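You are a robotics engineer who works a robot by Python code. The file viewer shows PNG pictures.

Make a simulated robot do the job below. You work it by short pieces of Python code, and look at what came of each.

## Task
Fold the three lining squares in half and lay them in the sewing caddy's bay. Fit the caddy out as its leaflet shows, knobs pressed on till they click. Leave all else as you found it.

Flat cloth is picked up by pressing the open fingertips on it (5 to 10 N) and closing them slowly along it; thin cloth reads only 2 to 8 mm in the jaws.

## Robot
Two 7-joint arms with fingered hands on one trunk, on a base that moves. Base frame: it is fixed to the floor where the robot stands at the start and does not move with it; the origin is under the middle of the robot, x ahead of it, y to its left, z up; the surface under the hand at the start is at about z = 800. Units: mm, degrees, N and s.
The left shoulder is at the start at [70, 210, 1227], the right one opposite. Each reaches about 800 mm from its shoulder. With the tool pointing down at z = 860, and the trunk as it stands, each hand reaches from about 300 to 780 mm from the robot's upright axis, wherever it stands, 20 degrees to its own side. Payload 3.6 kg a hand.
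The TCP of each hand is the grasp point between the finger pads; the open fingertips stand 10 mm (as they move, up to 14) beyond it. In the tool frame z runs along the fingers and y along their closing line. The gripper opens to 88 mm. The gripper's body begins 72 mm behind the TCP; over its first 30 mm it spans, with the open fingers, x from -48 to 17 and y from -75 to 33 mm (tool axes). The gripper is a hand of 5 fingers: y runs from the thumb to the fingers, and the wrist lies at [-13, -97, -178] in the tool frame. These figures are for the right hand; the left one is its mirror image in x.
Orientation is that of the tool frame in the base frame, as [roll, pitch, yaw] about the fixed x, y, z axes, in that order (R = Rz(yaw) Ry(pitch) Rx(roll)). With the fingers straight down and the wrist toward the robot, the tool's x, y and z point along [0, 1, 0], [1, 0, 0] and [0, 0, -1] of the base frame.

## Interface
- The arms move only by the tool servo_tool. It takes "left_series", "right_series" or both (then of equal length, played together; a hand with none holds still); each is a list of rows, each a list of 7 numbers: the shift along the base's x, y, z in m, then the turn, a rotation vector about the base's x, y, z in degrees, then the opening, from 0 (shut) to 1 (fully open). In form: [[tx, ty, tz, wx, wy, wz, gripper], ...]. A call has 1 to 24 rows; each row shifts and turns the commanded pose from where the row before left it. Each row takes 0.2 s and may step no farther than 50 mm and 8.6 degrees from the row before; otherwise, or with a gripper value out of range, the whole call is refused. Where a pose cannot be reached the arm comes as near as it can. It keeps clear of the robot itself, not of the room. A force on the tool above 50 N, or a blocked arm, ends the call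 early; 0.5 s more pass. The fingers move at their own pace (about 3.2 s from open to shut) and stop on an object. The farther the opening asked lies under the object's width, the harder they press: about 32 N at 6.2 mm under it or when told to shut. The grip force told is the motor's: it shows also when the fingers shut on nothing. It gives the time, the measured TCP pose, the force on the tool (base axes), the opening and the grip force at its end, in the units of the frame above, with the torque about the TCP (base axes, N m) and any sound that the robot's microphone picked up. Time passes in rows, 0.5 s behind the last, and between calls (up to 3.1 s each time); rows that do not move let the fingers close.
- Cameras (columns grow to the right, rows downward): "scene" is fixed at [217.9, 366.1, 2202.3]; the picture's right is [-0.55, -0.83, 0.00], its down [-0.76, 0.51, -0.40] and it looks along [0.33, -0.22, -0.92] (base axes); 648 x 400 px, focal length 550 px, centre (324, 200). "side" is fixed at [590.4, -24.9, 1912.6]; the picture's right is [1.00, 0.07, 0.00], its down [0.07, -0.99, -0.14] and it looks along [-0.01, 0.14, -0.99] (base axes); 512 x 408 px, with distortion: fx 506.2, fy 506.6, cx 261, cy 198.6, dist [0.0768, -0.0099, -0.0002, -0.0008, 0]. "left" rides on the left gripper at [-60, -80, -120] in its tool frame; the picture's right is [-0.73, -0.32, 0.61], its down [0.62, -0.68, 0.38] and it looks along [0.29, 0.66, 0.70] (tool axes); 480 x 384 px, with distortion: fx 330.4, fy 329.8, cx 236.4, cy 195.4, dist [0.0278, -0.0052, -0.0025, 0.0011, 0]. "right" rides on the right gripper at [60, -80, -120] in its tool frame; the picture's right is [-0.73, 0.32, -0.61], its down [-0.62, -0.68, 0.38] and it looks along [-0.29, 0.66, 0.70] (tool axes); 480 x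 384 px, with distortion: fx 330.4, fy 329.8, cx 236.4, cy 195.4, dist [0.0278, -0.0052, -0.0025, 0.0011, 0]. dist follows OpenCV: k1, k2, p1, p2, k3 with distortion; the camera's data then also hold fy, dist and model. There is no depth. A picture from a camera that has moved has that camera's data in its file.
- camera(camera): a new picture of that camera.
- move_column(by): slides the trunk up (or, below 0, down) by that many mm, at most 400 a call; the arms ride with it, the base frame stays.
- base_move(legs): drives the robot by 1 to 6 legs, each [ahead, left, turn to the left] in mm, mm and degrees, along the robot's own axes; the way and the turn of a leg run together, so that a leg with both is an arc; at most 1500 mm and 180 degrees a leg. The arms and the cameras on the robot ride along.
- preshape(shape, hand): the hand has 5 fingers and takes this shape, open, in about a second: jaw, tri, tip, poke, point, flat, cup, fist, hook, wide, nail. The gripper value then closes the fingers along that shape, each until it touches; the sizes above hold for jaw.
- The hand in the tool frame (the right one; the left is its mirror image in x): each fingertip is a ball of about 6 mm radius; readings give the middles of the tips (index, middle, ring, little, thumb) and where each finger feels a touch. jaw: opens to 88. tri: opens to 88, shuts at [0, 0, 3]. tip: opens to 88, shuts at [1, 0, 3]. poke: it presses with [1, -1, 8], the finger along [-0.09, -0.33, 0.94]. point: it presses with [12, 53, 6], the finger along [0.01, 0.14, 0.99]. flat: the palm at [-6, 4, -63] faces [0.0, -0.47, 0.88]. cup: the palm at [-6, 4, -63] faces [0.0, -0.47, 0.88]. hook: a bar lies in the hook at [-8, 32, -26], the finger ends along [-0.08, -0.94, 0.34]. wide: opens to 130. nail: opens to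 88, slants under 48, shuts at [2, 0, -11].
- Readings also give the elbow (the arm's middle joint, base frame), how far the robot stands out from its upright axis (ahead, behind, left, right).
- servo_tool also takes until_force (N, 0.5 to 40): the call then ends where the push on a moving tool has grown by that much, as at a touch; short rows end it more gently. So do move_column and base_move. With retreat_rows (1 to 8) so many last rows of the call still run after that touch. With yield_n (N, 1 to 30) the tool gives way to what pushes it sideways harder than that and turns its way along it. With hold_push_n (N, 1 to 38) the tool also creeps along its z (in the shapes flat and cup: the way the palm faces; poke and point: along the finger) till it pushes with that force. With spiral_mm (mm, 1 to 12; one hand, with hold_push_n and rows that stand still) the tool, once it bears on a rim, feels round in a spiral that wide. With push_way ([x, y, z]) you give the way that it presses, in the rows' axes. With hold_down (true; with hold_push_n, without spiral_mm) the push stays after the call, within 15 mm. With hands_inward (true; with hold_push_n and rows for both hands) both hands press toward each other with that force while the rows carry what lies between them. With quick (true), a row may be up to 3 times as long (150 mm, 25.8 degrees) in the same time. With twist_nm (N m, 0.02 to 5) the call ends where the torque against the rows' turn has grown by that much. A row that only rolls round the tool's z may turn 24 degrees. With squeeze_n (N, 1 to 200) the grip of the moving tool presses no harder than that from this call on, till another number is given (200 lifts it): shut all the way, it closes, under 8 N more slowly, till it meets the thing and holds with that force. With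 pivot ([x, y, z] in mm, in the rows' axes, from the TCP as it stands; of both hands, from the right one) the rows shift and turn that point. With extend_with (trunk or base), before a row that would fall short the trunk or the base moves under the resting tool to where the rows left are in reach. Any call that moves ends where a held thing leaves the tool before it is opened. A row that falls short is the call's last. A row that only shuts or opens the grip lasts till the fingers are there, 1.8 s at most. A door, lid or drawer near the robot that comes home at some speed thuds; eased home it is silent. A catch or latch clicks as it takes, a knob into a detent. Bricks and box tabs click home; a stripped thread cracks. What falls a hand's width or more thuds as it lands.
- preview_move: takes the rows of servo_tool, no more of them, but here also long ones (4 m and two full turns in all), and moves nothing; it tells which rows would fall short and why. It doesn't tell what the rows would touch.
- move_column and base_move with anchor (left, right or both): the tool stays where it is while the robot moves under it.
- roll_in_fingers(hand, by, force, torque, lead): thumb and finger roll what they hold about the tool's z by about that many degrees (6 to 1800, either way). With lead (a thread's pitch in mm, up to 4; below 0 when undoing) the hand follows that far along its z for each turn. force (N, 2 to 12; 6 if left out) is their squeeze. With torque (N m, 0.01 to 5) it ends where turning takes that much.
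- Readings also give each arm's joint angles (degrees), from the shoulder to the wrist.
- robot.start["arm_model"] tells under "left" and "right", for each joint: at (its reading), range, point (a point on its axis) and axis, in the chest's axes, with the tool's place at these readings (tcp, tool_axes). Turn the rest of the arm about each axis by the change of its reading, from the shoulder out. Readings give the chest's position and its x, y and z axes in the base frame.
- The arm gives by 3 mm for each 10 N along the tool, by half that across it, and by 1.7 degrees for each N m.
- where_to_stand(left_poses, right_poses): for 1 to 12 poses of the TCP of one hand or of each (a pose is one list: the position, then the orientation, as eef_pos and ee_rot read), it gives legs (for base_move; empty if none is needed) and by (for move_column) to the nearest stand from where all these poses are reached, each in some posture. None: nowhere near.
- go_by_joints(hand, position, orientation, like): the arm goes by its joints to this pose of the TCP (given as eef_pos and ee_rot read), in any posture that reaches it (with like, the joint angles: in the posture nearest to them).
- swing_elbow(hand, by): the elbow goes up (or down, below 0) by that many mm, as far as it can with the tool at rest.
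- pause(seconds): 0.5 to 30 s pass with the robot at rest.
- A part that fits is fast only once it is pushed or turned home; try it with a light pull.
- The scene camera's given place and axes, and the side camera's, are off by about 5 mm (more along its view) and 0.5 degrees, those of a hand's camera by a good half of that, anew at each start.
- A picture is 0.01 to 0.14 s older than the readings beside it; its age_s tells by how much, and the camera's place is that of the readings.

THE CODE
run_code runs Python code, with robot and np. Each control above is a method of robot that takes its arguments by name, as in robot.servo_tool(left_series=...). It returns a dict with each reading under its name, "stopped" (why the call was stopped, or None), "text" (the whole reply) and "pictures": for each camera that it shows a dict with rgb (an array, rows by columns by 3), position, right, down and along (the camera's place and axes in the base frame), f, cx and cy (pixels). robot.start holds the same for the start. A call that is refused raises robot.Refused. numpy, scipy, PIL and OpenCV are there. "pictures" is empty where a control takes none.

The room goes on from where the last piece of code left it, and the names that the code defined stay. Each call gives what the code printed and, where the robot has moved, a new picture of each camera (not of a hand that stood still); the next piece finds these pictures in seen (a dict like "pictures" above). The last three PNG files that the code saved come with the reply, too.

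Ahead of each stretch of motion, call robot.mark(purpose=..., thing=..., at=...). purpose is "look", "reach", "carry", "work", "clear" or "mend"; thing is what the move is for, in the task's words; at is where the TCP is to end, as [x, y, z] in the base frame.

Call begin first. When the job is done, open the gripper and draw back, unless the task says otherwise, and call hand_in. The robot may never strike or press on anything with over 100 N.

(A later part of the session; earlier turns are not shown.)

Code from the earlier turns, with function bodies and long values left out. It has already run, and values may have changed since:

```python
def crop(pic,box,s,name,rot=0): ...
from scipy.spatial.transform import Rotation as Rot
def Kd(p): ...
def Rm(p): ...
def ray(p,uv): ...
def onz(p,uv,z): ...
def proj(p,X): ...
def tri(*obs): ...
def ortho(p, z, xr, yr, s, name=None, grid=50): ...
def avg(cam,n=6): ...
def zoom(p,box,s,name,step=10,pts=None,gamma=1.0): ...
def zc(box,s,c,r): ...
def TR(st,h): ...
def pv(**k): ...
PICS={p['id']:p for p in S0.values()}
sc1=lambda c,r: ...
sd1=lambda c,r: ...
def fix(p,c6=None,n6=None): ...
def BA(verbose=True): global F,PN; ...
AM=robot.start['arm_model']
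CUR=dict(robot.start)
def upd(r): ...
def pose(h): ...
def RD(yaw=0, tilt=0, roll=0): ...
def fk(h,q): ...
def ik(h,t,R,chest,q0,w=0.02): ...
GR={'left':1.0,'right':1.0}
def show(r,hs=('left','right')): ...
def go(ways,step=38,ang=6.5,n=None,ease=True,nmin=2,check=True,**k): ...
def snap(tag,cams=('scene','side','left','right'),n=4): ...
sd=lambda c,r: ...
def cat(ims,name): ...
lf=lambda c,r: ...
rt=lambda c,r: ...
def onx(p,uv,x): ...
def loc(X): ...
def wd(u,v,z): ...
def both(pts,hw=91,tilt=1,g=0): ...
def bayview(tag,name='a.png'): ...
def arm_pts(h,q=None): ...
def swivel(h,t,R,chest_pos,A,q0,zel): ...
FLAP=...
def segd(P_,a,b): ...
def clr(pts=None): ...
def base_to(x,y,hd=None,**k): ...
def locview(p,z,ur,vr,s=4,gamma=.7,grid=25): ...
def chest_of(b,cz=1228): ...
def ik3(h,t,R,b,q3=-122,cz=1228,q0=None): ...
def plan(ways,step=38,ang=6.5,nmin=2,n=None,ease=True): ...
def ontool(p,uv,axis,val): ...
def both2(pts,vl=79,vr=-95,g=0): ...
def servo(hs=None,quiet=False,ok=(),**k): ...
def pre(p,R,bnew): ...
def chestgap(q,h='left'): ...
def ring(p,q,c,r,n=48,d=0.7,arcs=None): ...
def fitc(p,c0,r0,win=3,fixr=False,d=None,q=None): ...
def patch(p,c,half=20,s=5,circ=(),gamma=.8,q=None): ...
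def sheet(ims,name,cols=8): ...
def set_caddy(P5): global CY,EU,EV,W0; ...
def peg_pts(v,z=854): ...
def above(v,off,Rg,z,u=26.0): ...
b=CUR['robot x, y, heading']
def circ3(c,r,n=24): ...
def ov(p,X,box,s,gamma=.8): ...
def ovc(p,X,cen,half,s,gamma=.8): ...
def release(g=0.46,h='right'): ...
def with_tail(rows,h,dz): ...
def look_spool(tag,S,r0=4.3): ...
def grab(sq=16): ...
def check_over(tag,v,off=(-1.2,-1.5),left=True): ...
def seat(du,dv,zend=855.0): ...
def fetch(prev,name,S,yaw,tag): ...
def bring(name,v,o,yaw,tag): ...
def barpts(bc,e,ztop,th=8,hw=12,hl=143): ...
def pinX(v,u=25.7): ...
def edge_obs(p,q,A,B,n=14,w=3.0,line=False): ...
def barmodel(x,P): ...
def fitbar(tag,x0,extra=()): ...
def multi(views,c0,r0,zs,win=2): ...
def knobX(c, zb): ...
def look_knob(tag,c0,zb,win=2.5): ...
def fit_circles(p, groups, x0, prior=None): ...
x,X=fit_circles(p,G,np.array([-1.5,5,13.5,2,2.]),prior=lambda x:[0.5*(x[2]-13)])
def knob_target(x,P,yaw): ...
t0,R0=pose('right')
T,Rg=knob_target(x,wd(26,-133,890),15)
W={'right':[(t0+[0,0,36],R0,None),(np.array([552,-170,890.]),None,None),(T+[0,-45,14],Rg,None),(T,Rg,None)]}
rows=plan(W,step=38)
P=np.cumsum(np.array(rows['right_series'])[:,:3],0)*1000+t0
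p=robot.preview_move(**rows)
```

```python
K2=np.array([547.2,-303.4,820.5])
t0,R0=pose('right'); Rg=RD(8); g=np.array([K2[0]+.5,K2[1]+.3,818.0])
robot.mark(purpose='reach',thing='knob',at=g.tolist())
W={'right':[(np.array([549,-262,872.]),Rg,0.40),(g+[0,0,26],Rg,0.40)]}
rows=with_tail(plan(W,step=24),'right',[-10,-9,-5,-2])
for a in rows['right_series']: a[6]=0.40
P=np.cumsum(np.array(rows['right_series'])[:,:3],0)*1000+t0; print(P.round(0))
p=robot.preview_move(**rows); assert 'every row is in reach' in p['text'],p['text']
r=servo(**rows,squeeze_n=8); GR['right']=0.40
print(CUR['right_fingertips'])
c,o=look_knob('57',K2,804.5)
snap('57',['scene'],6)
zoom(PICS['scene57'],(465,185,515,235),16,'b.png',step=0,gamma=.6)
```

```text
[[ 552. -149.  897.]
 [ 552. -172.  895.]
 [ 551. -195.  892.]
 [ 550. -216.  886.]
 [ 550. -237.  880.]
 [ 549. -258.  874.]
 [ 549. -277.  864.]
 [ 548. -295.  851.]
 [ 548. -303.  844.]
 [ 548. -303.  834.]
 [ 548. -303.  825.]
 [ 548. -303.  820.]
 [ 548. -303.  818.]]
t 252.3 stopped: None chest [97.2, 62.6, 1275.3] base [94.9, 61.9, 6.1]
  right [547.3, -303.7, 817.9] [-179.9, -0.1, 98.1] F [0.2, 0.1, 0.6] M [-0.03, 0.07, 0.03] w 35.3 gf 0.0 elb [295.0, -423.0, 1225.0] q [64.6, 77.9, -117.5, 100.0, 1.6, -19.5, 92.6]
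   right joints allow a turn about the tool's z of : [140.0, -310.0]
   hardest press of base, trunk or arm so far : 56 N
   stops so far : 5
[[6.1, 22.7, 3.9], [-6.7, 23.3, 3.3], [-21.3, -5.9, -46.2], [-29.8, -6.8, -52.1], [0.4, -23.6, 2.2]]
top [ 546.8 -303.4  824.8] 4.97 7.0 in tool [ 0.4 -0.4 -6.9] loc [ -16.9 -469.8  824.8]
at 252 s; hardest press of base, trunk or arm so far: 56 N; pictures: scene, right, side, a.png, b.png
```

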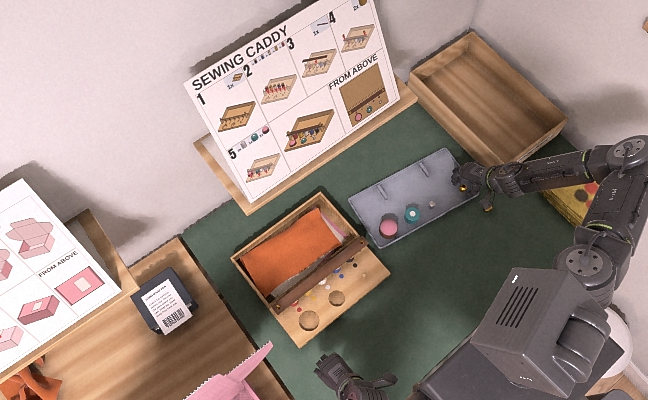

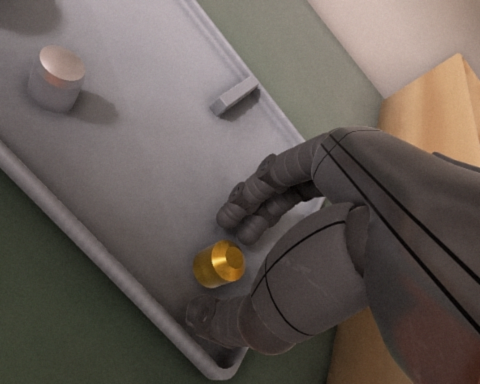

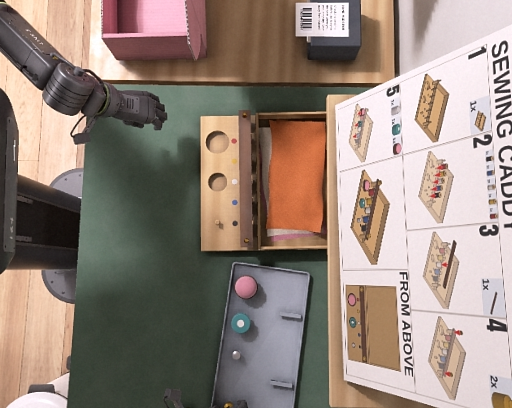

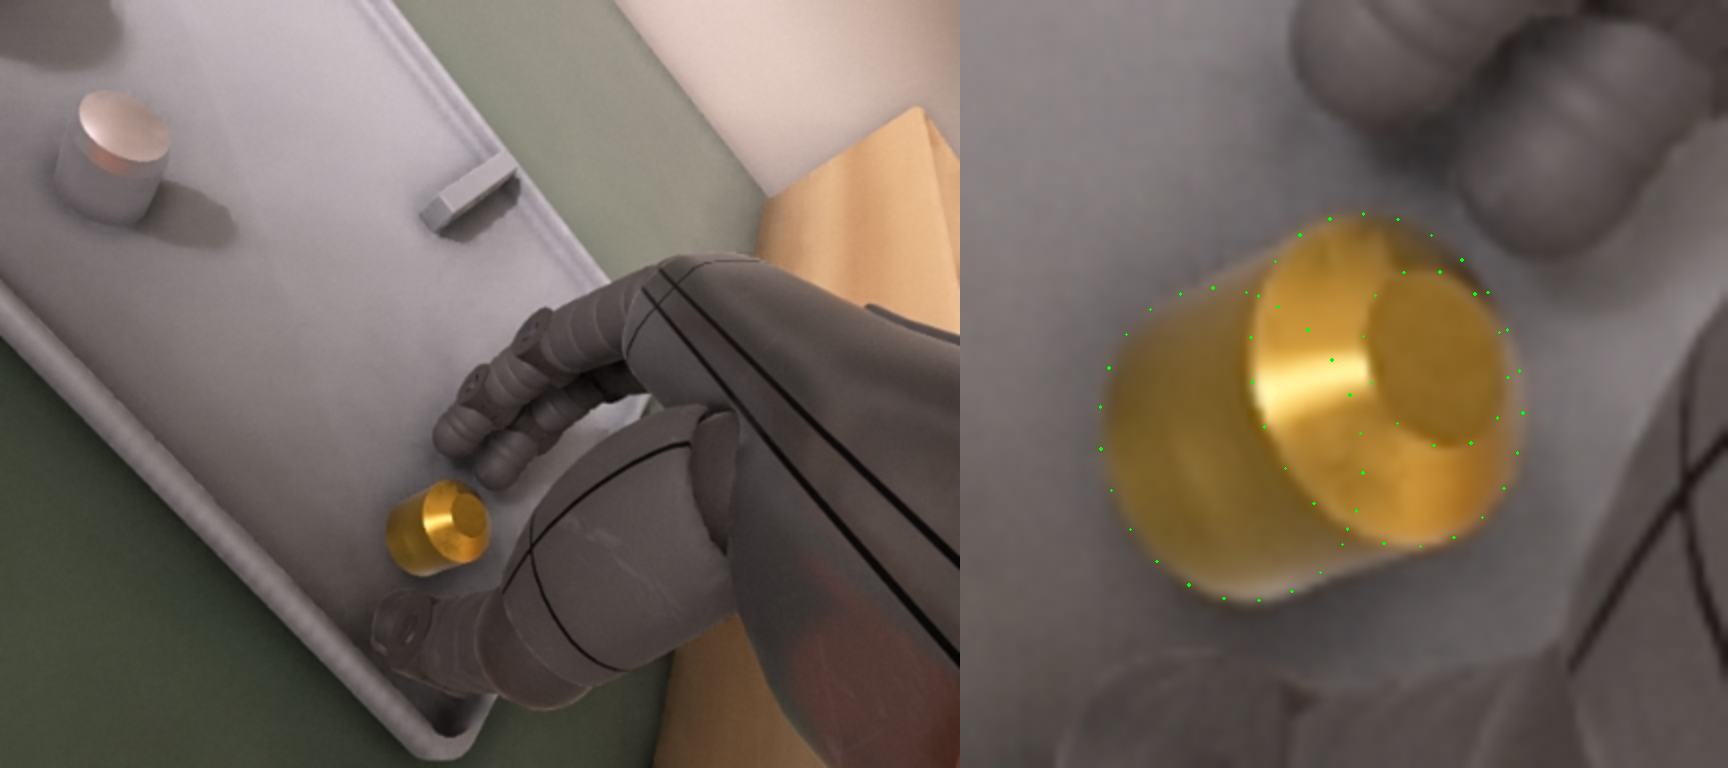

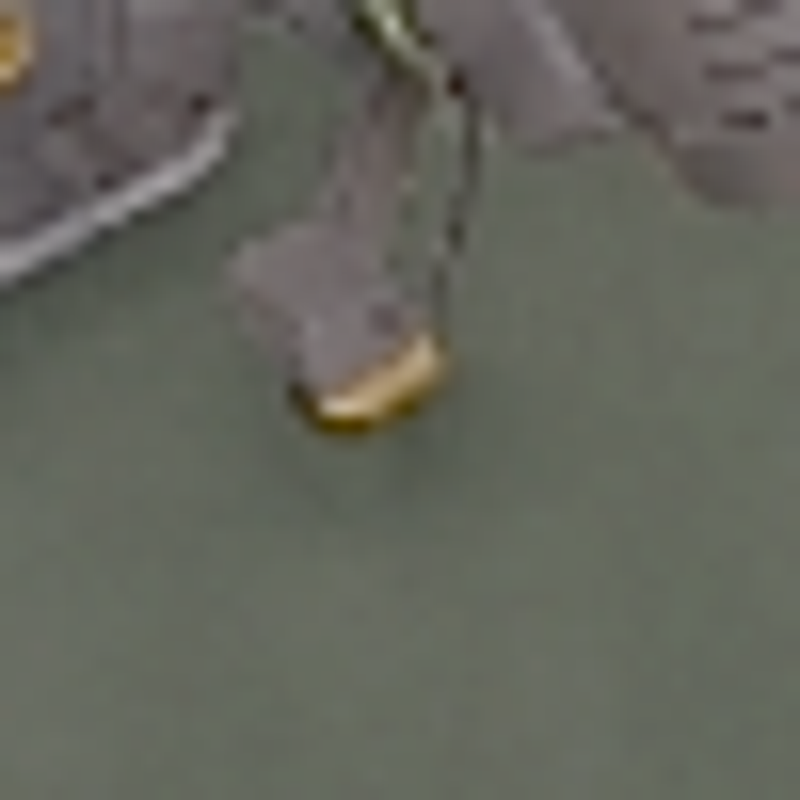

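```python
grab(8); print(CUR['right_fingertips'])
c,o=look_knob('58',K2,804.5)
```

```text
w 11.1 gf 6.2 touch [[5.5, 6.8, 3.6], [-4.8, 7.0, 1.9], None, None, [0.9, -9.9, 1.4]]
[[8.1, 9.0, 2.7], [-7.7, 11.1, 3.0], [-21.1, -5.2, -50.8], [-29.6, -7.2, -54.8], [-0.5, -14.5, 2.8]]
top [ 546.1 -304.5  824.8] 4.97 7.0 in tool [-0.6 -1.4 -7.1] loc [ -17.8 -470.8  824.8]
at 254 s; hardest press of base, trunk or arm so far: 56 N; pictures: scene, right, side, a.png
```

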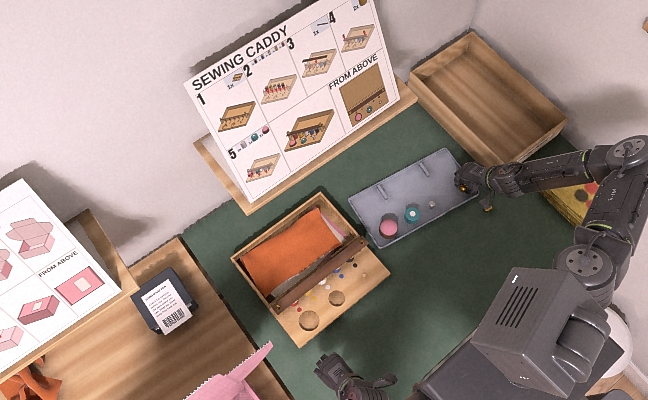

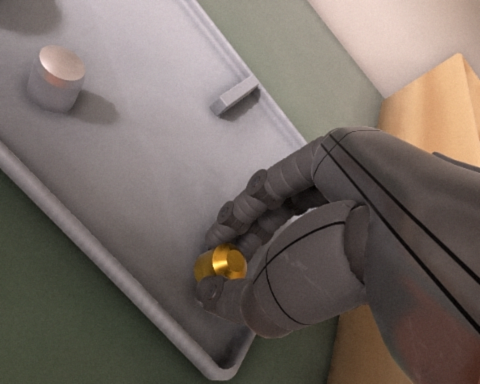

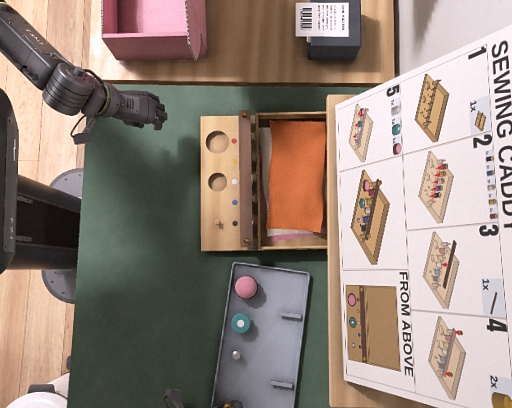

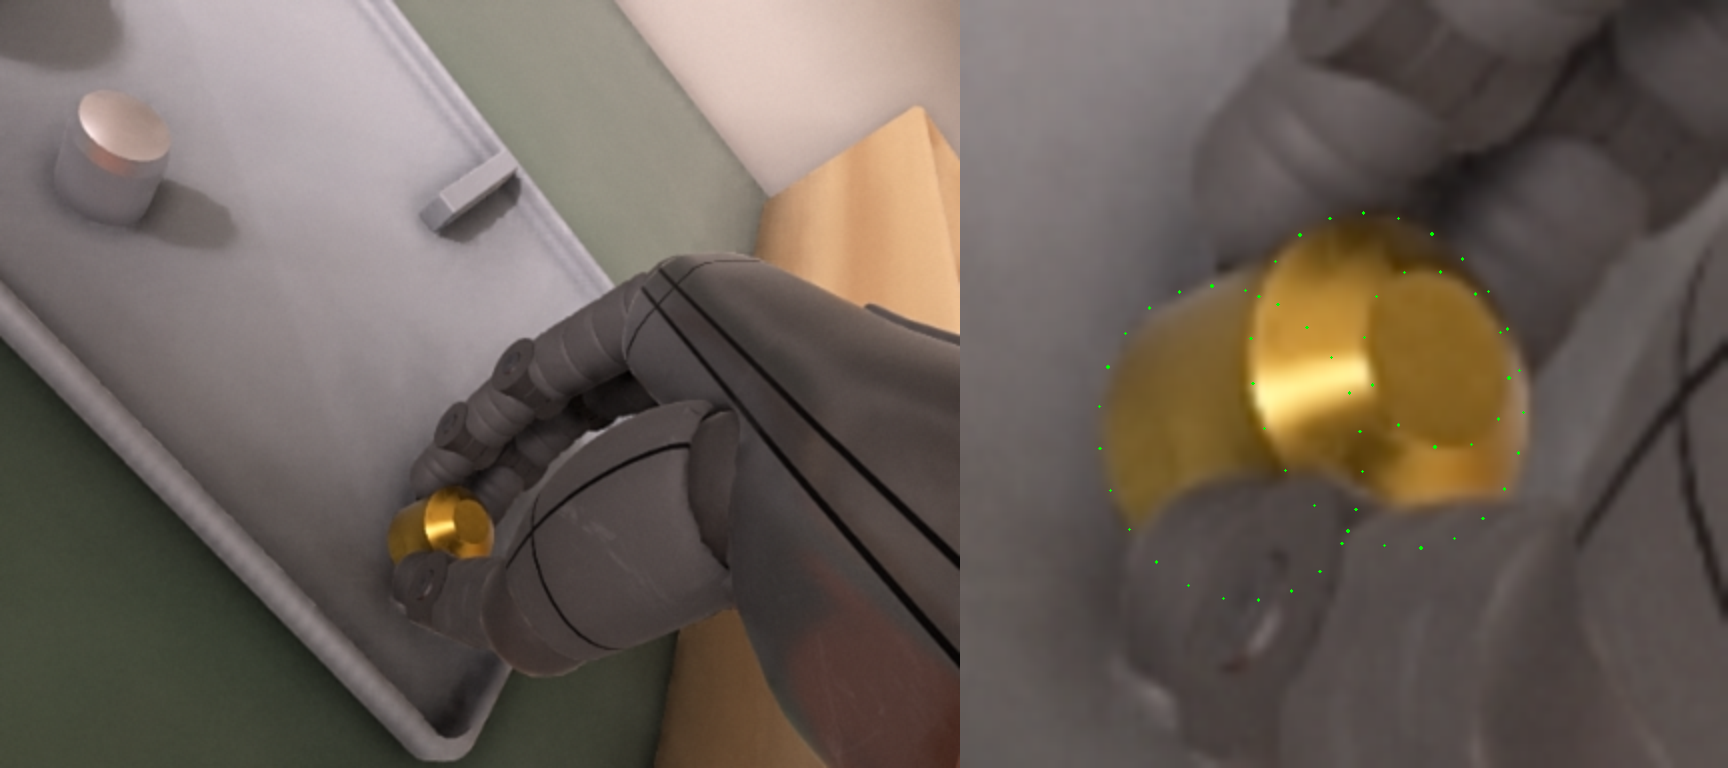

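```python
snap('59',['scene','side'],4)
cat([zoom(PICS['scene59'],(245,325,295,375),12,None,step=5),zoom(PICS['side59'],(172,25,222,75),12,None,step=5)],'a.png')
x=np.array([-0.6,-1.4,13.2,0,0.]); T,Rg=knob_target(x,wd(26,132.9,890),33)
for q3 in(-121,-105,-90):
    q,e,pts=ik3('right',T,Rg,b,q3=q3,cz=1275,q0=np.array([69,-3,-105,82,32,-69,88.])); print(q.round(0),round(e,1),pts[3].round(0),pts[5].round(0),chestgap(q,'right'))
print(FLAP, T, T+Rg@np.array([60,-80,-120]))
print(tri((fix(PICS['scene59']),(272,342)),(fix(PICS['side59']),(196,59.5))))
```

```text
[  83.  -13. -121.   75.   47.  -51.   89.] 0.0 [ 461.  -15. 1226.] [ 461.  239. 1081.] [253. 150. -31.]
[  70.   -8. -105.   75.   36.  -60.   77.] 0.0 [ 455.  -41. 1169.] [ 461.  239. 1081.] [308. 150. -92.]
[ 58.  -7. -90.  75.  26. -67.  64.] 0.0 [ 432.  -50. 1117.] [ 461.  239. 1081.] [ 313.  150. -151.]
[[ 440.  360. 1070.]
 [ 440.  360. 1035.]
 [ 440.  360. 1002.]
 [ 440.  373. 1072.]
 [ 440.  388. 1072.]
 [ 440.  403. 1072.]
 [ 440.  418. 1072.]
 [ 440.  433. 1072.]
 [ 440.  448. 1072.]
 [ 440.  463. 1072.]
 [ 440.  473. 1115.]
 [ 440.  493. 1115.]
 [ 440.  513. 1115.]
 [ 440.  533. 1115.]
 [ 440.  553. 1115.]
 [ 440.  573. 1115.]
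 [ 440.  593. 1115.]
 [ 440.  613. 1115.]
 [ 440.  633. 1115.]
 [ 440.  653. 1115.]
 [ 440.  673. 1115.]
 [ 440.  693. 1115.]
 [ 440.  713. 1115.]] [535.7 302.  903.2] [ 436.   308.7 1023.2]
(array([ 444.7,  357.2, 1013.1]), array([0.6, 0.6]))
at 254 s; hardest press of base, trunk or arm so far: 56 N; pictures: a.png
```

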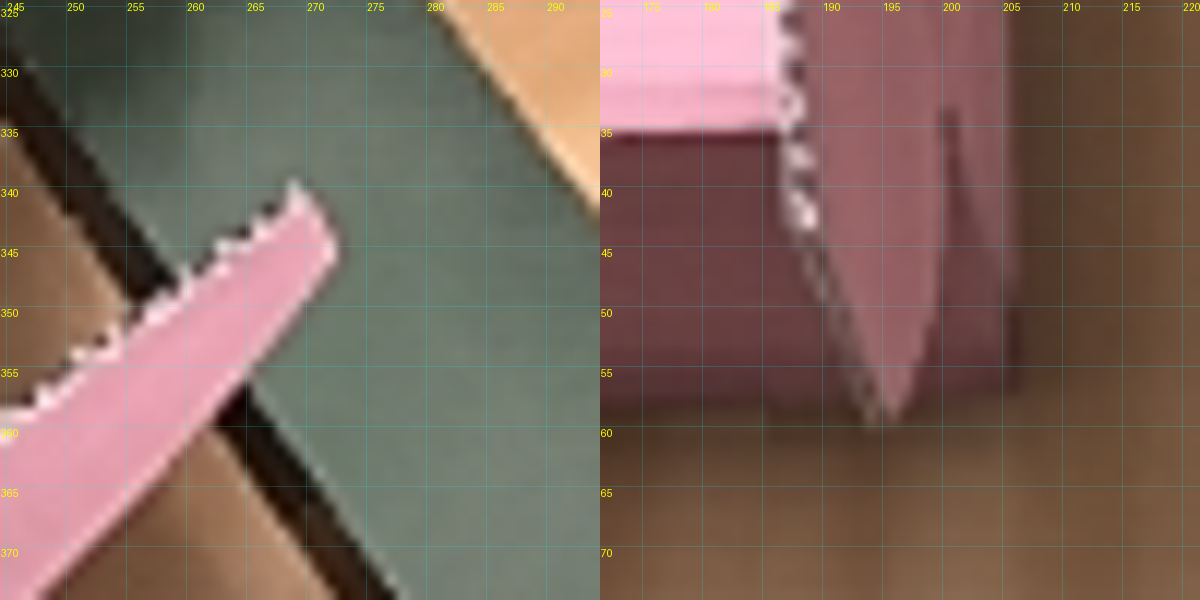

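```python
t0,R0=pose('right'); T,Rg=knob_target(x,wd(26,132.9,890),35)
robot.mark(purpose='carry',thing='knob',at=(T-[0,0,17]).tolist())
W={'right':[(t0+[0,0,34],R0,None),(np.array([548,-200,890.]),RD(10),None),(np.array([542,20,916.]),RD(24),None),(T+[1,-50,14],Rg,None),(T,Rg,None)]}
rows=plan(W,step=36)
P=np.cumsum(np.array(rows['right_series'])[:,:3],0)*1000+t0; print(P.round(0))
p=robot.preview_move(**rows); assert 'every row is in reach' in p['text'],p['text']
r=servo(**rows); print(CUR['right_fingertips'])
snap('60',['right','left','scene','side'],6); p=PICS['right60']
def knobXt(p,x):
    t,R=p['tool']; Rk=Rot.from_rotvec(np.radians([x[3],x[4],0])).as_matrix()
    L=np.r_[circ3([0,0,0],9.5),circ3([0,0,-16],9.5),circ3([0,0,-20.3],5,12)]@Rk.T+x[:3]; return L@R.T+t
def pinX(v,u=26): return np.r_[circ3(wd(u,v,884.7),2.6,10),circ3(wd(u,v,872.3),4,12)]
X=np.r_[knobXt(p,x),pinX(132.9)]
cat([ov(p,X,(170,225,265,315),9,.7),ovc(PICS['left60'],X,wd(26,133,892),36,11)],'a.png')
zoom(PICS['scene60'],(475,195,505,225),24,'b.png',step=0,gamma=.6)
```

```text
[[ 547. -304.  839.]
 [ 547. -298.  862.]
 [ 548. -268.  875.]
 [ 548. -226.  885.]
 [ 548. -189.  892.]
 [ 548. -156.  898.]
 [ 547. -122.  904.]
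 [ 546.  -88.  908.]
 [ 544.  -54.  912.]
 [ 543.  -19.  915.]
 [ 542.   15.  916.]
 [ 541.   49.  916.]
 [ 540.   83.  917.]
 [ 540.  118.  917.]
 [ 539.  152.  917.]
 [ 538.  187.  917.]
 [ 537.  221.  917.]
 [ 537.  254.  917.]
 [ 536.  287.  909.]
 [ 536.  302.  903.]]
t 259.7 stopped: None chest [97.9, 65.4, 1275.5] base [94.9, 61.9, 6.1]
  right [535.5, 302.0, 903.5] [179.7, 0.1, 124.8] F [0.6, 0.3, 0.2] M [-0.07, 0.09, 0.04] w 11.2 gf 8.2 elb [457.0, -49.0, 1153.0] q [67.1, -5.7, -100.7, 78.4, 32.4, -62.4, 72.7]
   right_touch : [[3.8, 5.6, 1.5], [-5.6, 7.6, 2.8], None, None, [-1.0, -9.9, 1.7]]
   right joints allow a turn about the tool's z of : [40.0, -40.0]
   hardest press of base, trunk or arm so far : 56 N
   stops so far : 5
[[7.1, 8.2, 2.7], [-7.8, 10.5, 2.7], [-21.2, -3.6, -54.5], [-31.5, -5.9, -60.0], [-1.7, -14.1, 1.1]]
at 260 s; hardest press of base, trunk or arm so far: 56 N; pictures: scene, right, side, a.png, b.png
```

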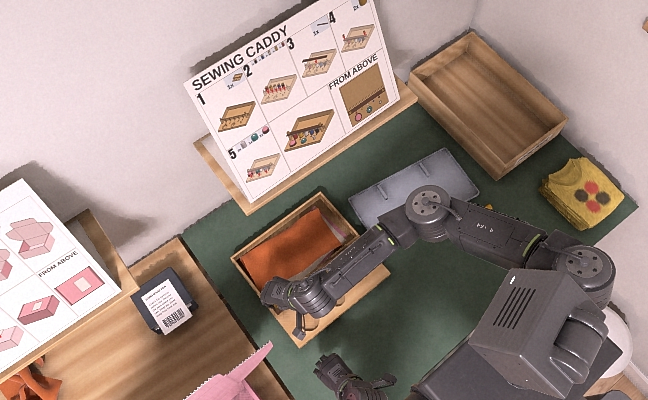

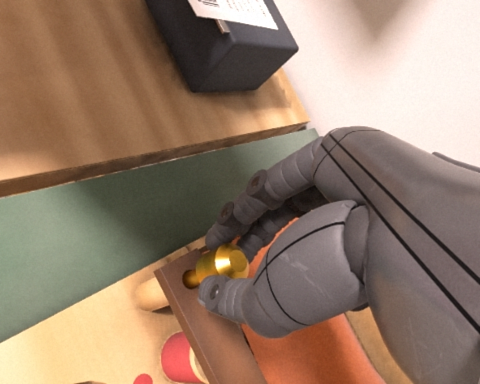

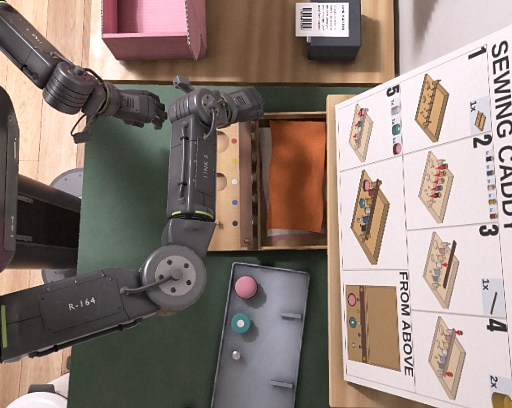

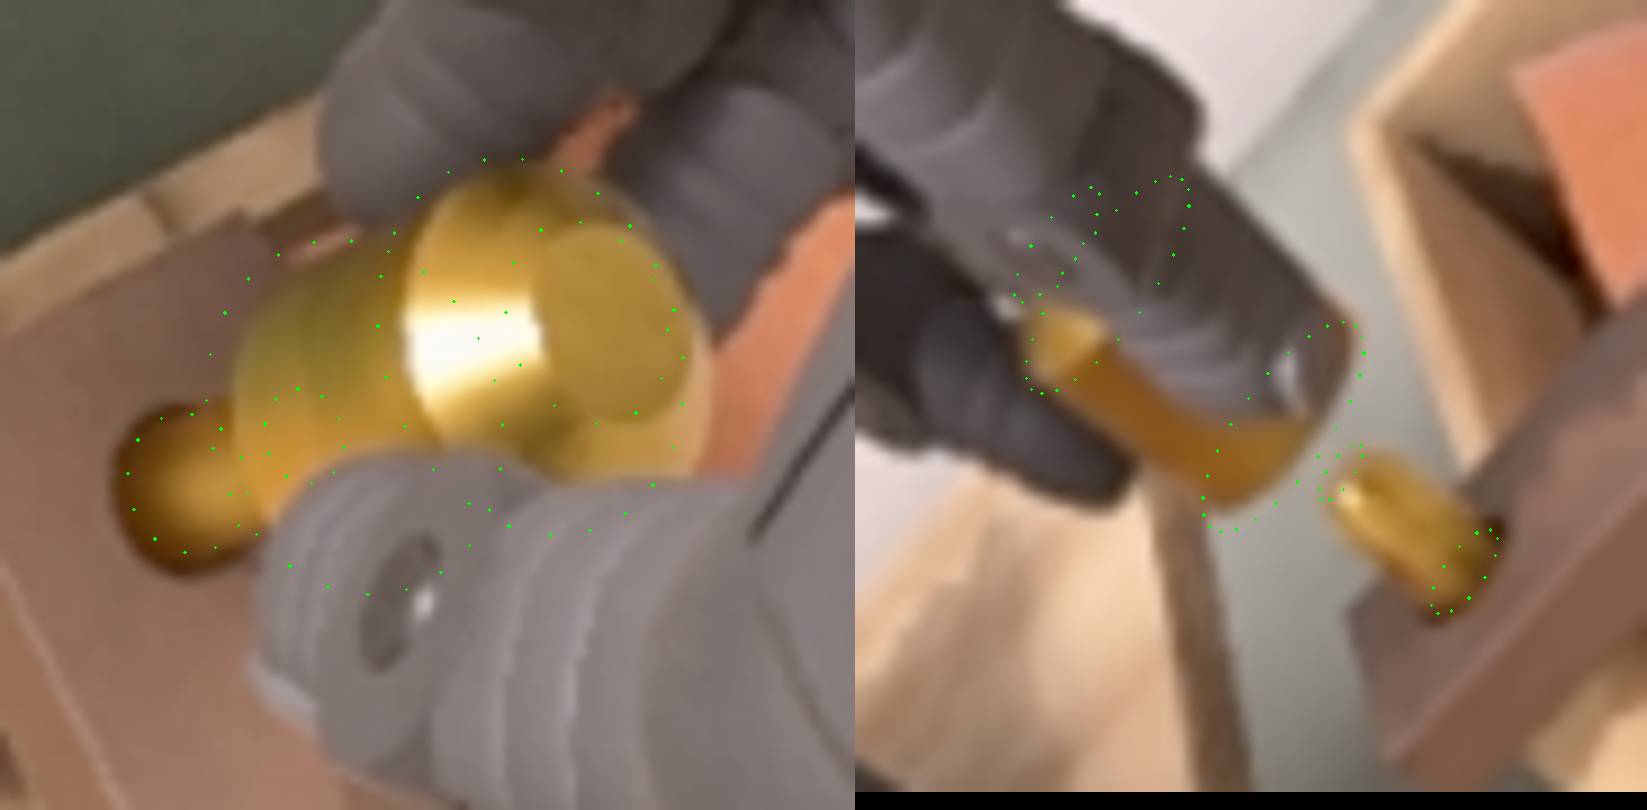

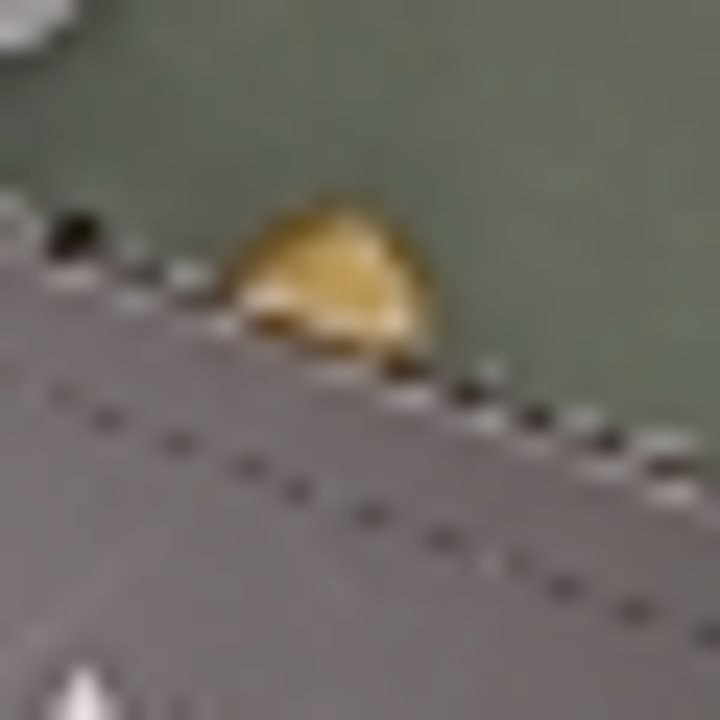

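```python
def zz(box0,s,L): return np.array([zc(box0,s,c_,r_) for c_,r_ in L])
G=[(16,9.5,zz((170,225),9,[(407,310),(409,370),(425,420),(422,245),(455,190),(505,168),(560,172),(620,205),(700,330),(711,400),(698,470)])),
   (20.3,5,zz((170,225),9,[(533,280),(545,350),(580,405),(630,422),(680,400),(691,350),(670,270),(600,225),(550,240)])),
   (0,9.5,zz((170,225),9,[(235,380),(240,340),(270,292),(240,450),(262,510)]))]
t,R=p['tool']
for z0 in (11.5,12.3,13.2):
    x,X=fit_circles(p,G,np.array([-1.5,-1.5,z0,0.5,0.5]),prior=lambda x:[3*(x[2]-z0)]); print(z0,loc(t+R@x[:3]))
ims=[]
for z0 in (11.5,12.3,13.2):
    x,X=fit_circles(p,G,np.array([-1.5,-1.5,z0,0.5,0.5]),prior=lambda x:[3*(x[2]-z0)])
    ims.append(ovc(PICS['left60'],np.r_[X,pinX(132.9)],wd(26,133,894),24,12))
cat(ims,'a.png')
```

```text
foot in tool [-1.6 -2.3 11.6] tilt [ 1.8 -1.3] rms 0.36
11.5 [ 25.6 131.6 891.9]
foot in tool [-1.9 -1.7 12.3] tilt [ 1.7 -1.1] rms 0.31
12.3 [ 26.3 131.6 891.2]
foot in tool [-2.3 -1.1 13.2] tilt [ 1.6 -0.9] rms 0.3
13.2 [ 26.9 131.6 890.3]
foot in tool [-1.6 -2.3 11.6] tilt [ 1.8 -1.3] rms 0.36
foot in tool [-1.9 -1.7 12.3] tilt [ 1.7 -1.1] rms 0.31
foot in tool [-2.3 -1.1 13.2] tilt [ 1.6 -0.9] rms 0.3
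at 260 s; hardest press of base, trunk or arm so far: 56 N; pictures: a.png
```

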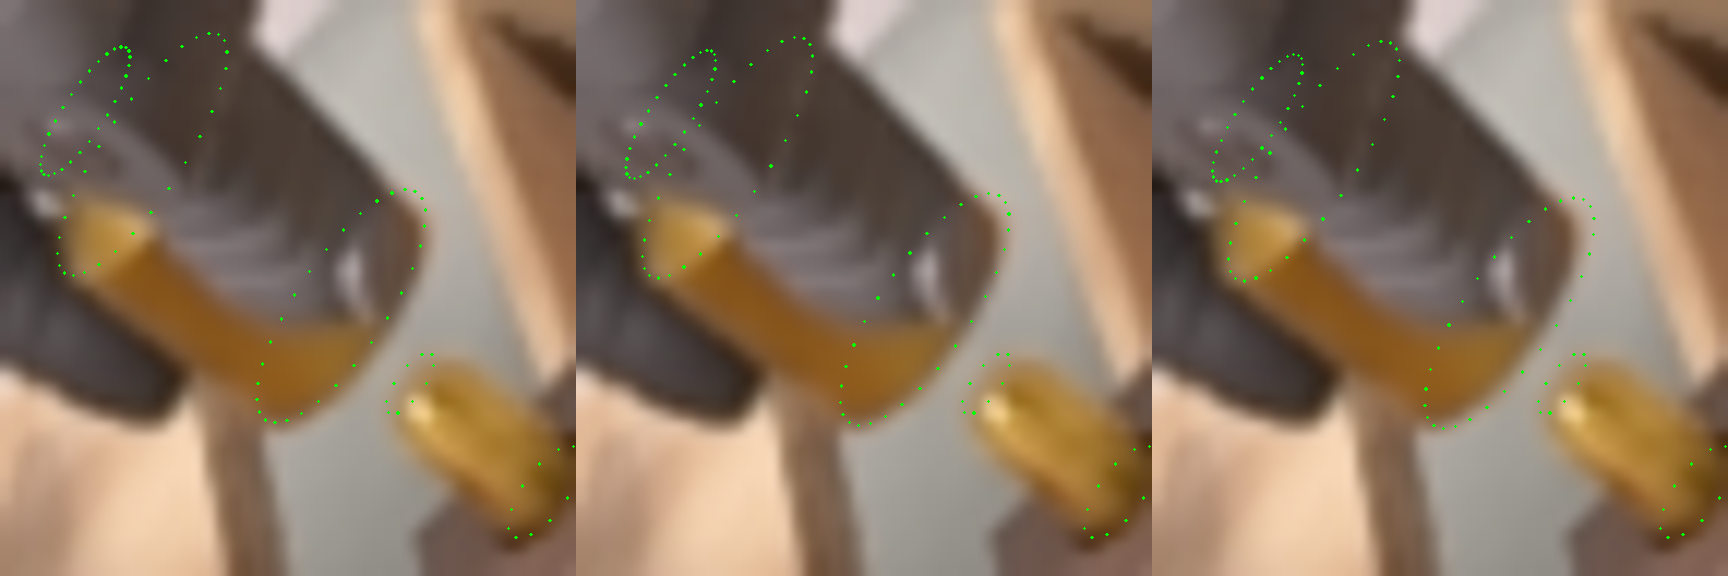

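```python
x=np.array([-1.55,-2.35,11.5,1.8,-1.3]); t,R=pose('right')
T,Rg=knob_target(x,wd(26,132.9,889),35)
w=np.degrees(Rot.from_matrix(Rg@R.T).as_rotvec()); d=(T-t)/1000; print(d,w)
robot.mark(purpose='work',thing='knob',at=(T-[0,0,17]).tolist())
rows=[[*d,*w,0.0]]+[[0,0,-0.003,0,0,0,0.0]]*6
r=servo(right_series=rows,until_force=5)
print(CUR['right_fingertips'])
snap('61',['right','left'],4); p=PICS['right61']; t,R=pose('right'); print('foot',loc(t+R@x[:3]))
X=np.r_[knobXt(p,x),pinX(132.9)]
cat([ov(p,X,(170,225,265,315),9,.7),ovc(PICS['left61'],X,wd(26,133,885),36,11)],'a.png')
```

```text
[ 0.  0. -0.] [ 2.  -0.4  0.2]
t 261.9 stopped: stopped in row 7 (right hand): the force on the tool changed by as much as was asked; the commanded pose now lies on the row's line, as far along as the tool got chest [97.5, 65.4, 1275.9] base [94.9, 61.9, 6.1]
  right [535.6, 303.0, 885.8] [178.4, -1.0, 125.3] F [0.0, 0.6, 1.6] M [-0.1, 0.13, 0.03] w 12.0 gf 7.6 elb [434.0, -58.0, 1109.0] q [56.8, -4.5, -91.8, 76.6, 23.2, -62.7, 65.1]
   right_touch : [[3.8, 6.5, 2.9], [-4.6, 7.5, 2.1], None, None, [0.4, -10.1, 2.4]]
   right joints allow a turn about the tool's z of : [40.0, -90.0]
   hardest press of base, trunk or arm so far : 56 N
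   stops so far : 5
   stopped in row 7 (right hand) : the force on the tool changed by as much as was asked; the commanded pose now lies on the row's line, as far along as the tool got
[[7.1, 8.2, 2.7], [-8.1, 10.5, 1.8], [-21.2, -3.6, -54.5], [-30.9, -5.2, -58.8], [-1.7, -14.1, 1.1]]
foot [ 25.8 132.9 874.2]
at 262 s; hardest press of base, trunk or arm so far: 56 N; pictures: scene, right, side, a.png
```

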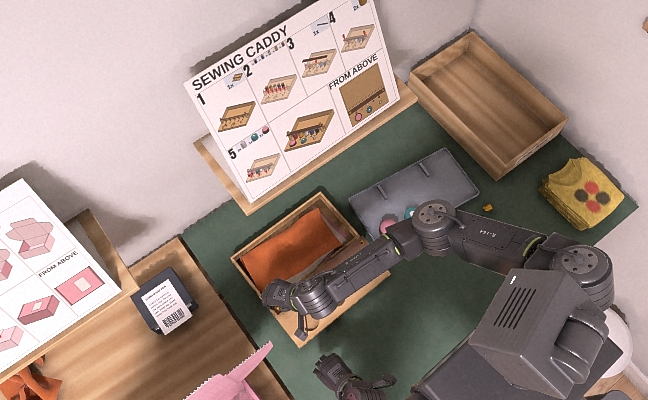

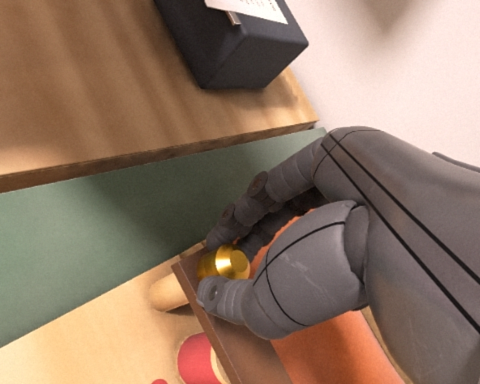

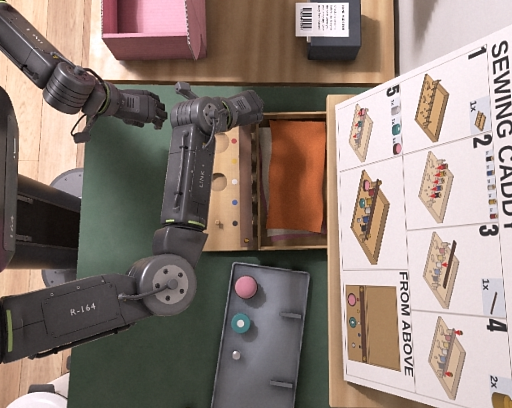

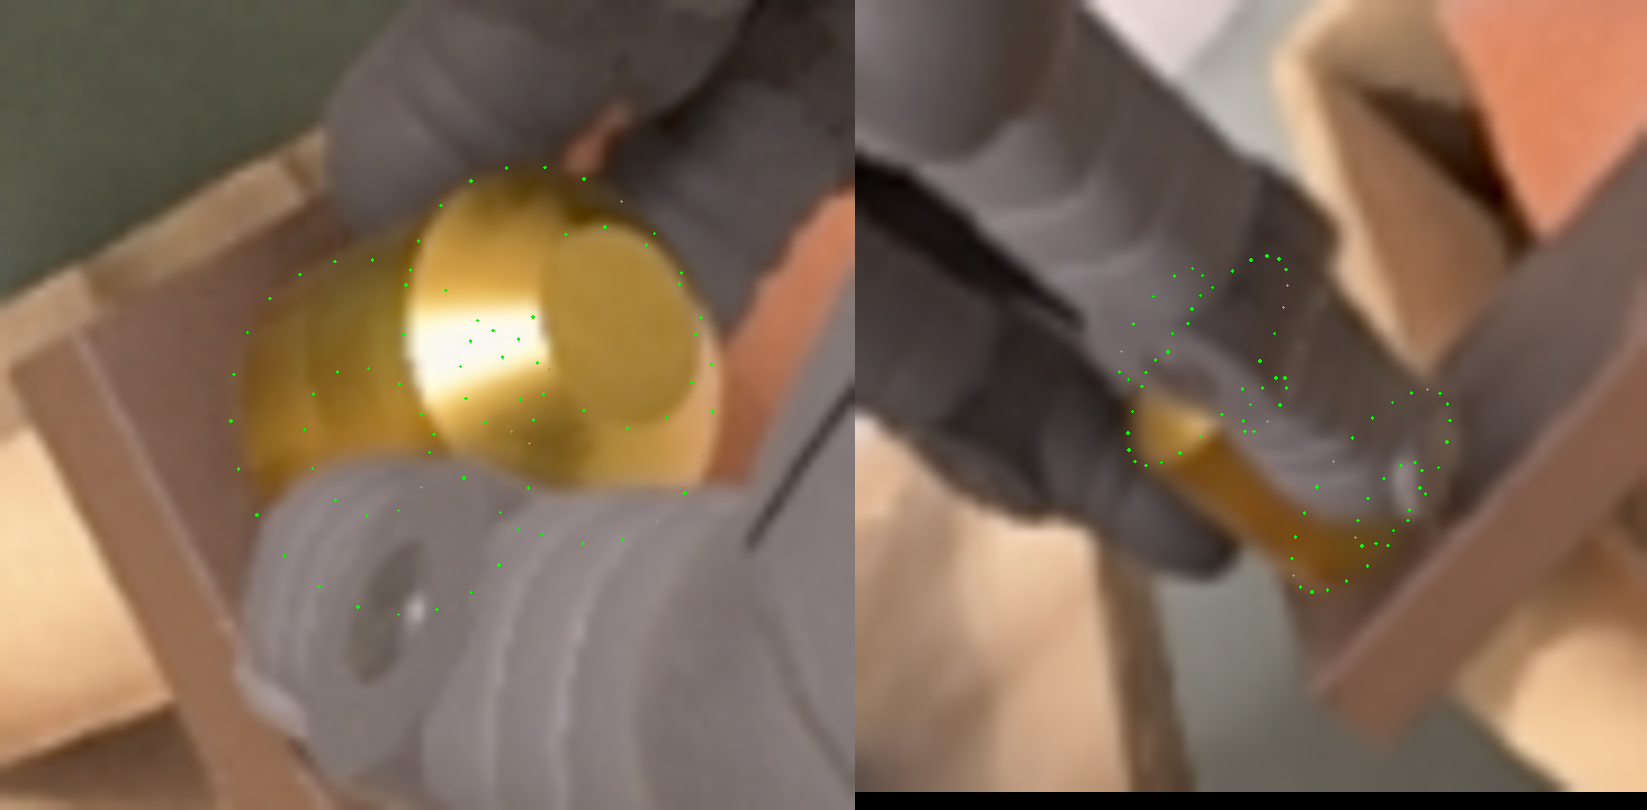

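```python
rows=[[0,0,0,0,0,0,0.0]]*2+[[0,0,-0.0015,0,0,0,0.0]]*7
r=servo(right_series=rows,until_force=24,squeeze_n=16)
print(CUR['right_fingertips'])
snap('62',['right','left'],4); p=PICS['right62']; t,R=pose('right'); print('foot',loc(t+R@x[:3]))
Xs=knobX(wd(26,132.9,0),872.3)
cat([ov(p,Xs,(170,225,265,315),9,.7),ovc(PICS['left62'],Xs,wd(26,133,885),36,11)],'a.png')
```

```text
t 264.2 stopped: None chest [95.6, 64.2, 1276.1] base [94.9, 61.9, 6.1]
  right [535.3, 302.9, 882.1] [178.1, -1.1, 125.3] F [-0.5, 0.7, 17.4] M [-0.21, 0.05, -0.03] w 10.4 gf 16.4 elb [433.0, -57.0, 1107.0] q [56.2, -4.7, -91.9, 75.7, 22.5, -61.8, 65.1]
   right_touch : [[5.0, 5.0, 2.6], [-4.9, 8.6, 4.4], None, None, [-0.6, -9.8, 2.7]]
   right joints allow a turn about the tool's z of : [30.0, -50.0]
   hardest press of base, trunk or arm so far : 56 N
   stops so far : 5
[[6.6, 6.7, 2.7], [-7.0, 9.8, 2.1], [-21.2, -3.6, -54.5], [-30.8, -5.3, -59.8], [-1.1, -13.4, 1.6]]
foot [ 25.6 132.9 870.5]
at 264 s; hardest press of base, trunk or arm so far: 56 N; pictures: scene, right, side, a.png
```

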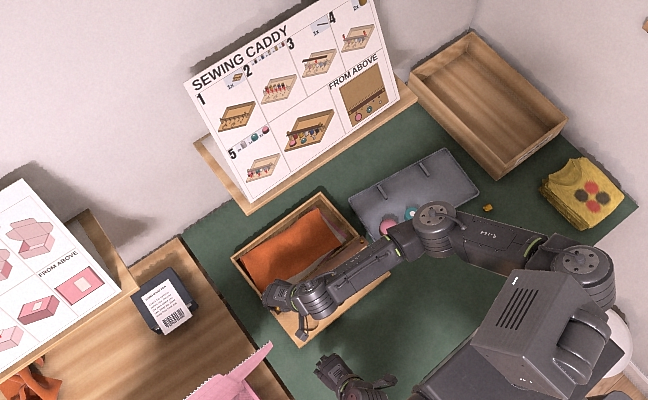

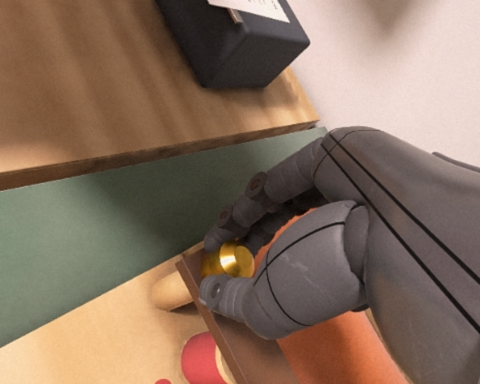

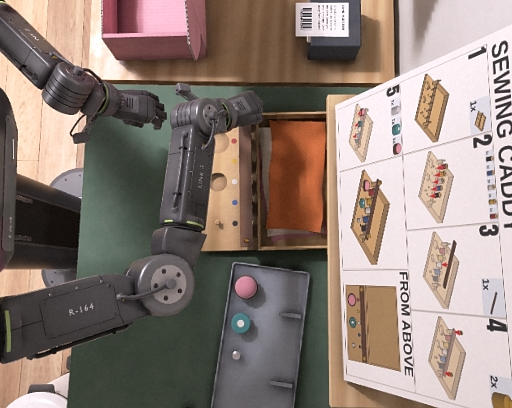

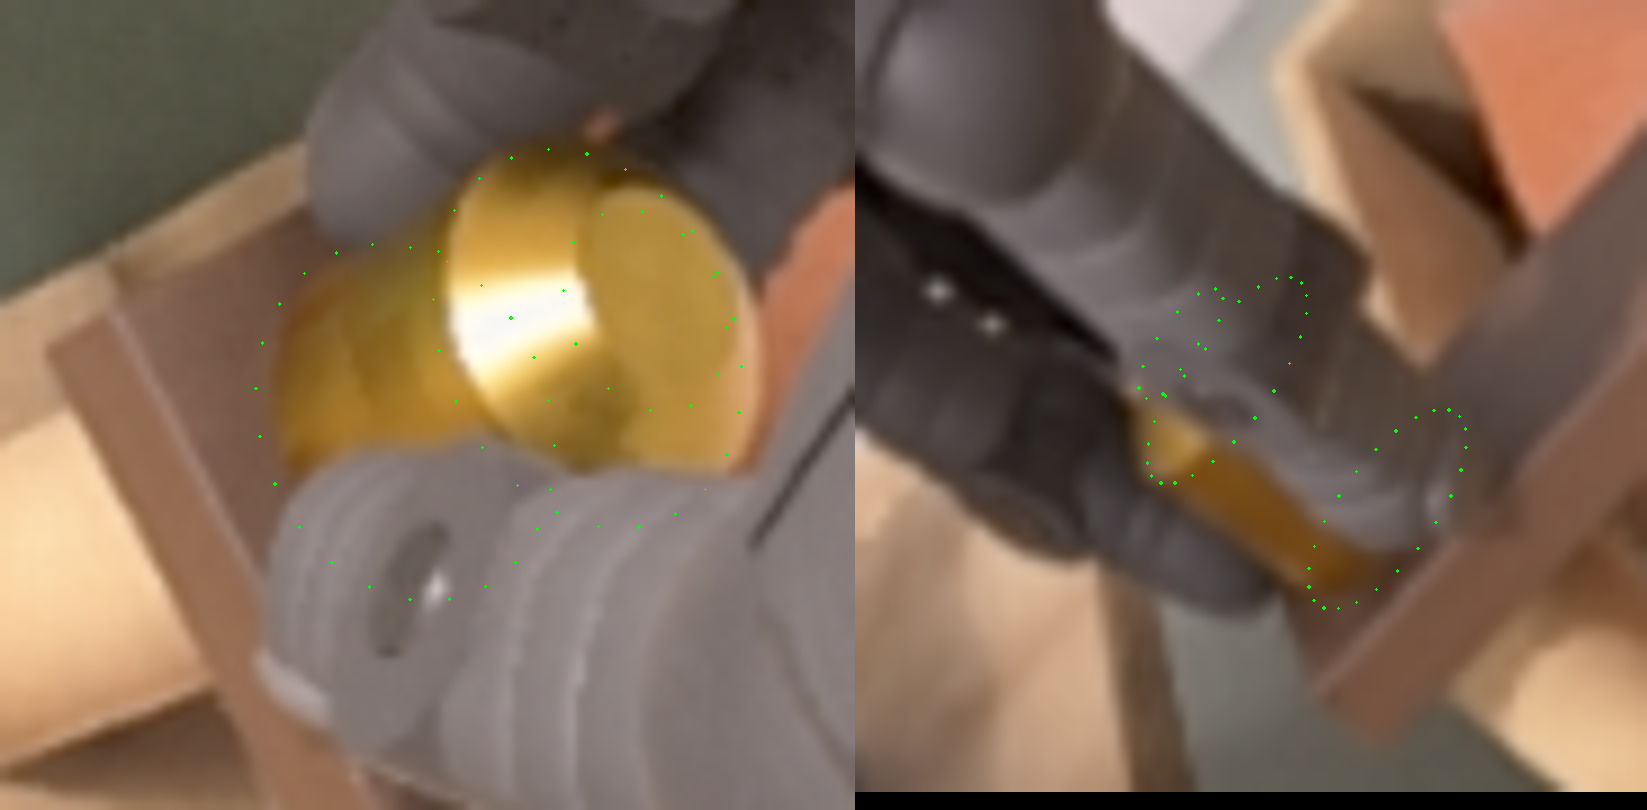

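```python
fd=np.array([-0.09,-0.33,0.94]); fd/=np.linalg.norm(fd)
def poke_R(yaw):
    ax=np.cross(fd,[0,0,1.]); Rk=Rot.from_rotvec(ax/np.linalg.norm(ax)*np.arcsin(np.linalg.norm(ax))).as_matrix(); return RD(yaw)@Rk
Rp=poke_R(55); print(Rp@fd)
Tp=wd(26,132.9,894+16)-Rp@np.array([1,-1,8.]); print(Tp,'cam',Tp+Rp@[60,-80,-120],'wrist',Tp+Rp@[-13,-97,-178])
for q3 in(-121,-105,-90,-75):
    q,e,pts=ik3('right',Tp-[0,0,18],Rp,b,q3=q3,cz=1275,q0=np.array(CUR['right_joint angles'])); print(q.round(0),round(e,1),pts[3].round(0),pts[5].round(0),chestgap(q,'right'))
print(AM['right']['range'])
t0,R0=pose('right')
GR['right']=0.36
W={'right':[(t0+[0,0,24],R0,None),(Tp,Rp,None)]}
rows=plan(W,step=14); GR['right']=0; print(np.round(rows['right_series'],3)); pv(**rows)
print(np.array(CUR['left_fingertips'])@pose('left')[1].T+pose('left')[0])
```

```text
[ 0. -0. -1.]
[535.3 298.3 917.8] cam [ 427.7  232.1 1009.5] wrist [ 471.8  159.6 1051.9]
[  77.    0. -121.   85.    2.  -32.  103.] 0.0 [ 475.  -87. 1191.] [ 471.  160. 1034.] free
[  64.    6. -105.   85.    9.  -33.   77.] 0.0 [ 458. -114. 1136.] [ 471.  160. 1034.] free
[ 53.   7. -90.  85.  14. -36.  56.] 0.0 [ 429. -124. 1089.] [ 471.  160. 1034.] free
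[ 41.   6. -75.  85.  16. -39.  36.] 0.0 [ 390. -121. 1047.] [ 471.  160. 1034.] free
[[-66.0, 170.0], [-23.0, 147.0], [-147.0, 147.0], [2.0, 144.0], [-164.0, 164.0], [-81.0, 81.0], [-172.0, 172.0]]
[[ 0.   0.   0.   0.   0.   0.   0.4]
 [ 0.   0.   0.   0.   0.   0.   0.4]
 [ 0.  -0.   0.   2.8 -1.7  3.6  0.4]
 [ 0.  -0.   0.   3.6 -2.2  4.6  0.4]
 [ 0.  -0.   0.   3.6 -2.2  4.6  0.4]
 [ 0.  -0.   0.   3.6 -2.2  4.6  0.4]
 [ 0.  -0.   0.   1.6 -1.   2.1  0.4]]
every row is in reach
right fingertips at the last pose, as now bent (base frame): [[534.0, 308.0, 911.0], [548.0, 303.0, 912.0], [545.0, 266.0, 959.0], [552.0, 258.0, 963.0], [530.0, 288.0, 905.0]]
[[349.7 262.  870.9]
 [348.2 275.6 870.8]
 [347.4 289.6 874.1]
 [348.  302.4 884.4]
 [317.8 264.3 871. ]]
at 264 s; hardest press of base, trunk or arm so far: 56 N; pictures: scene, side
```

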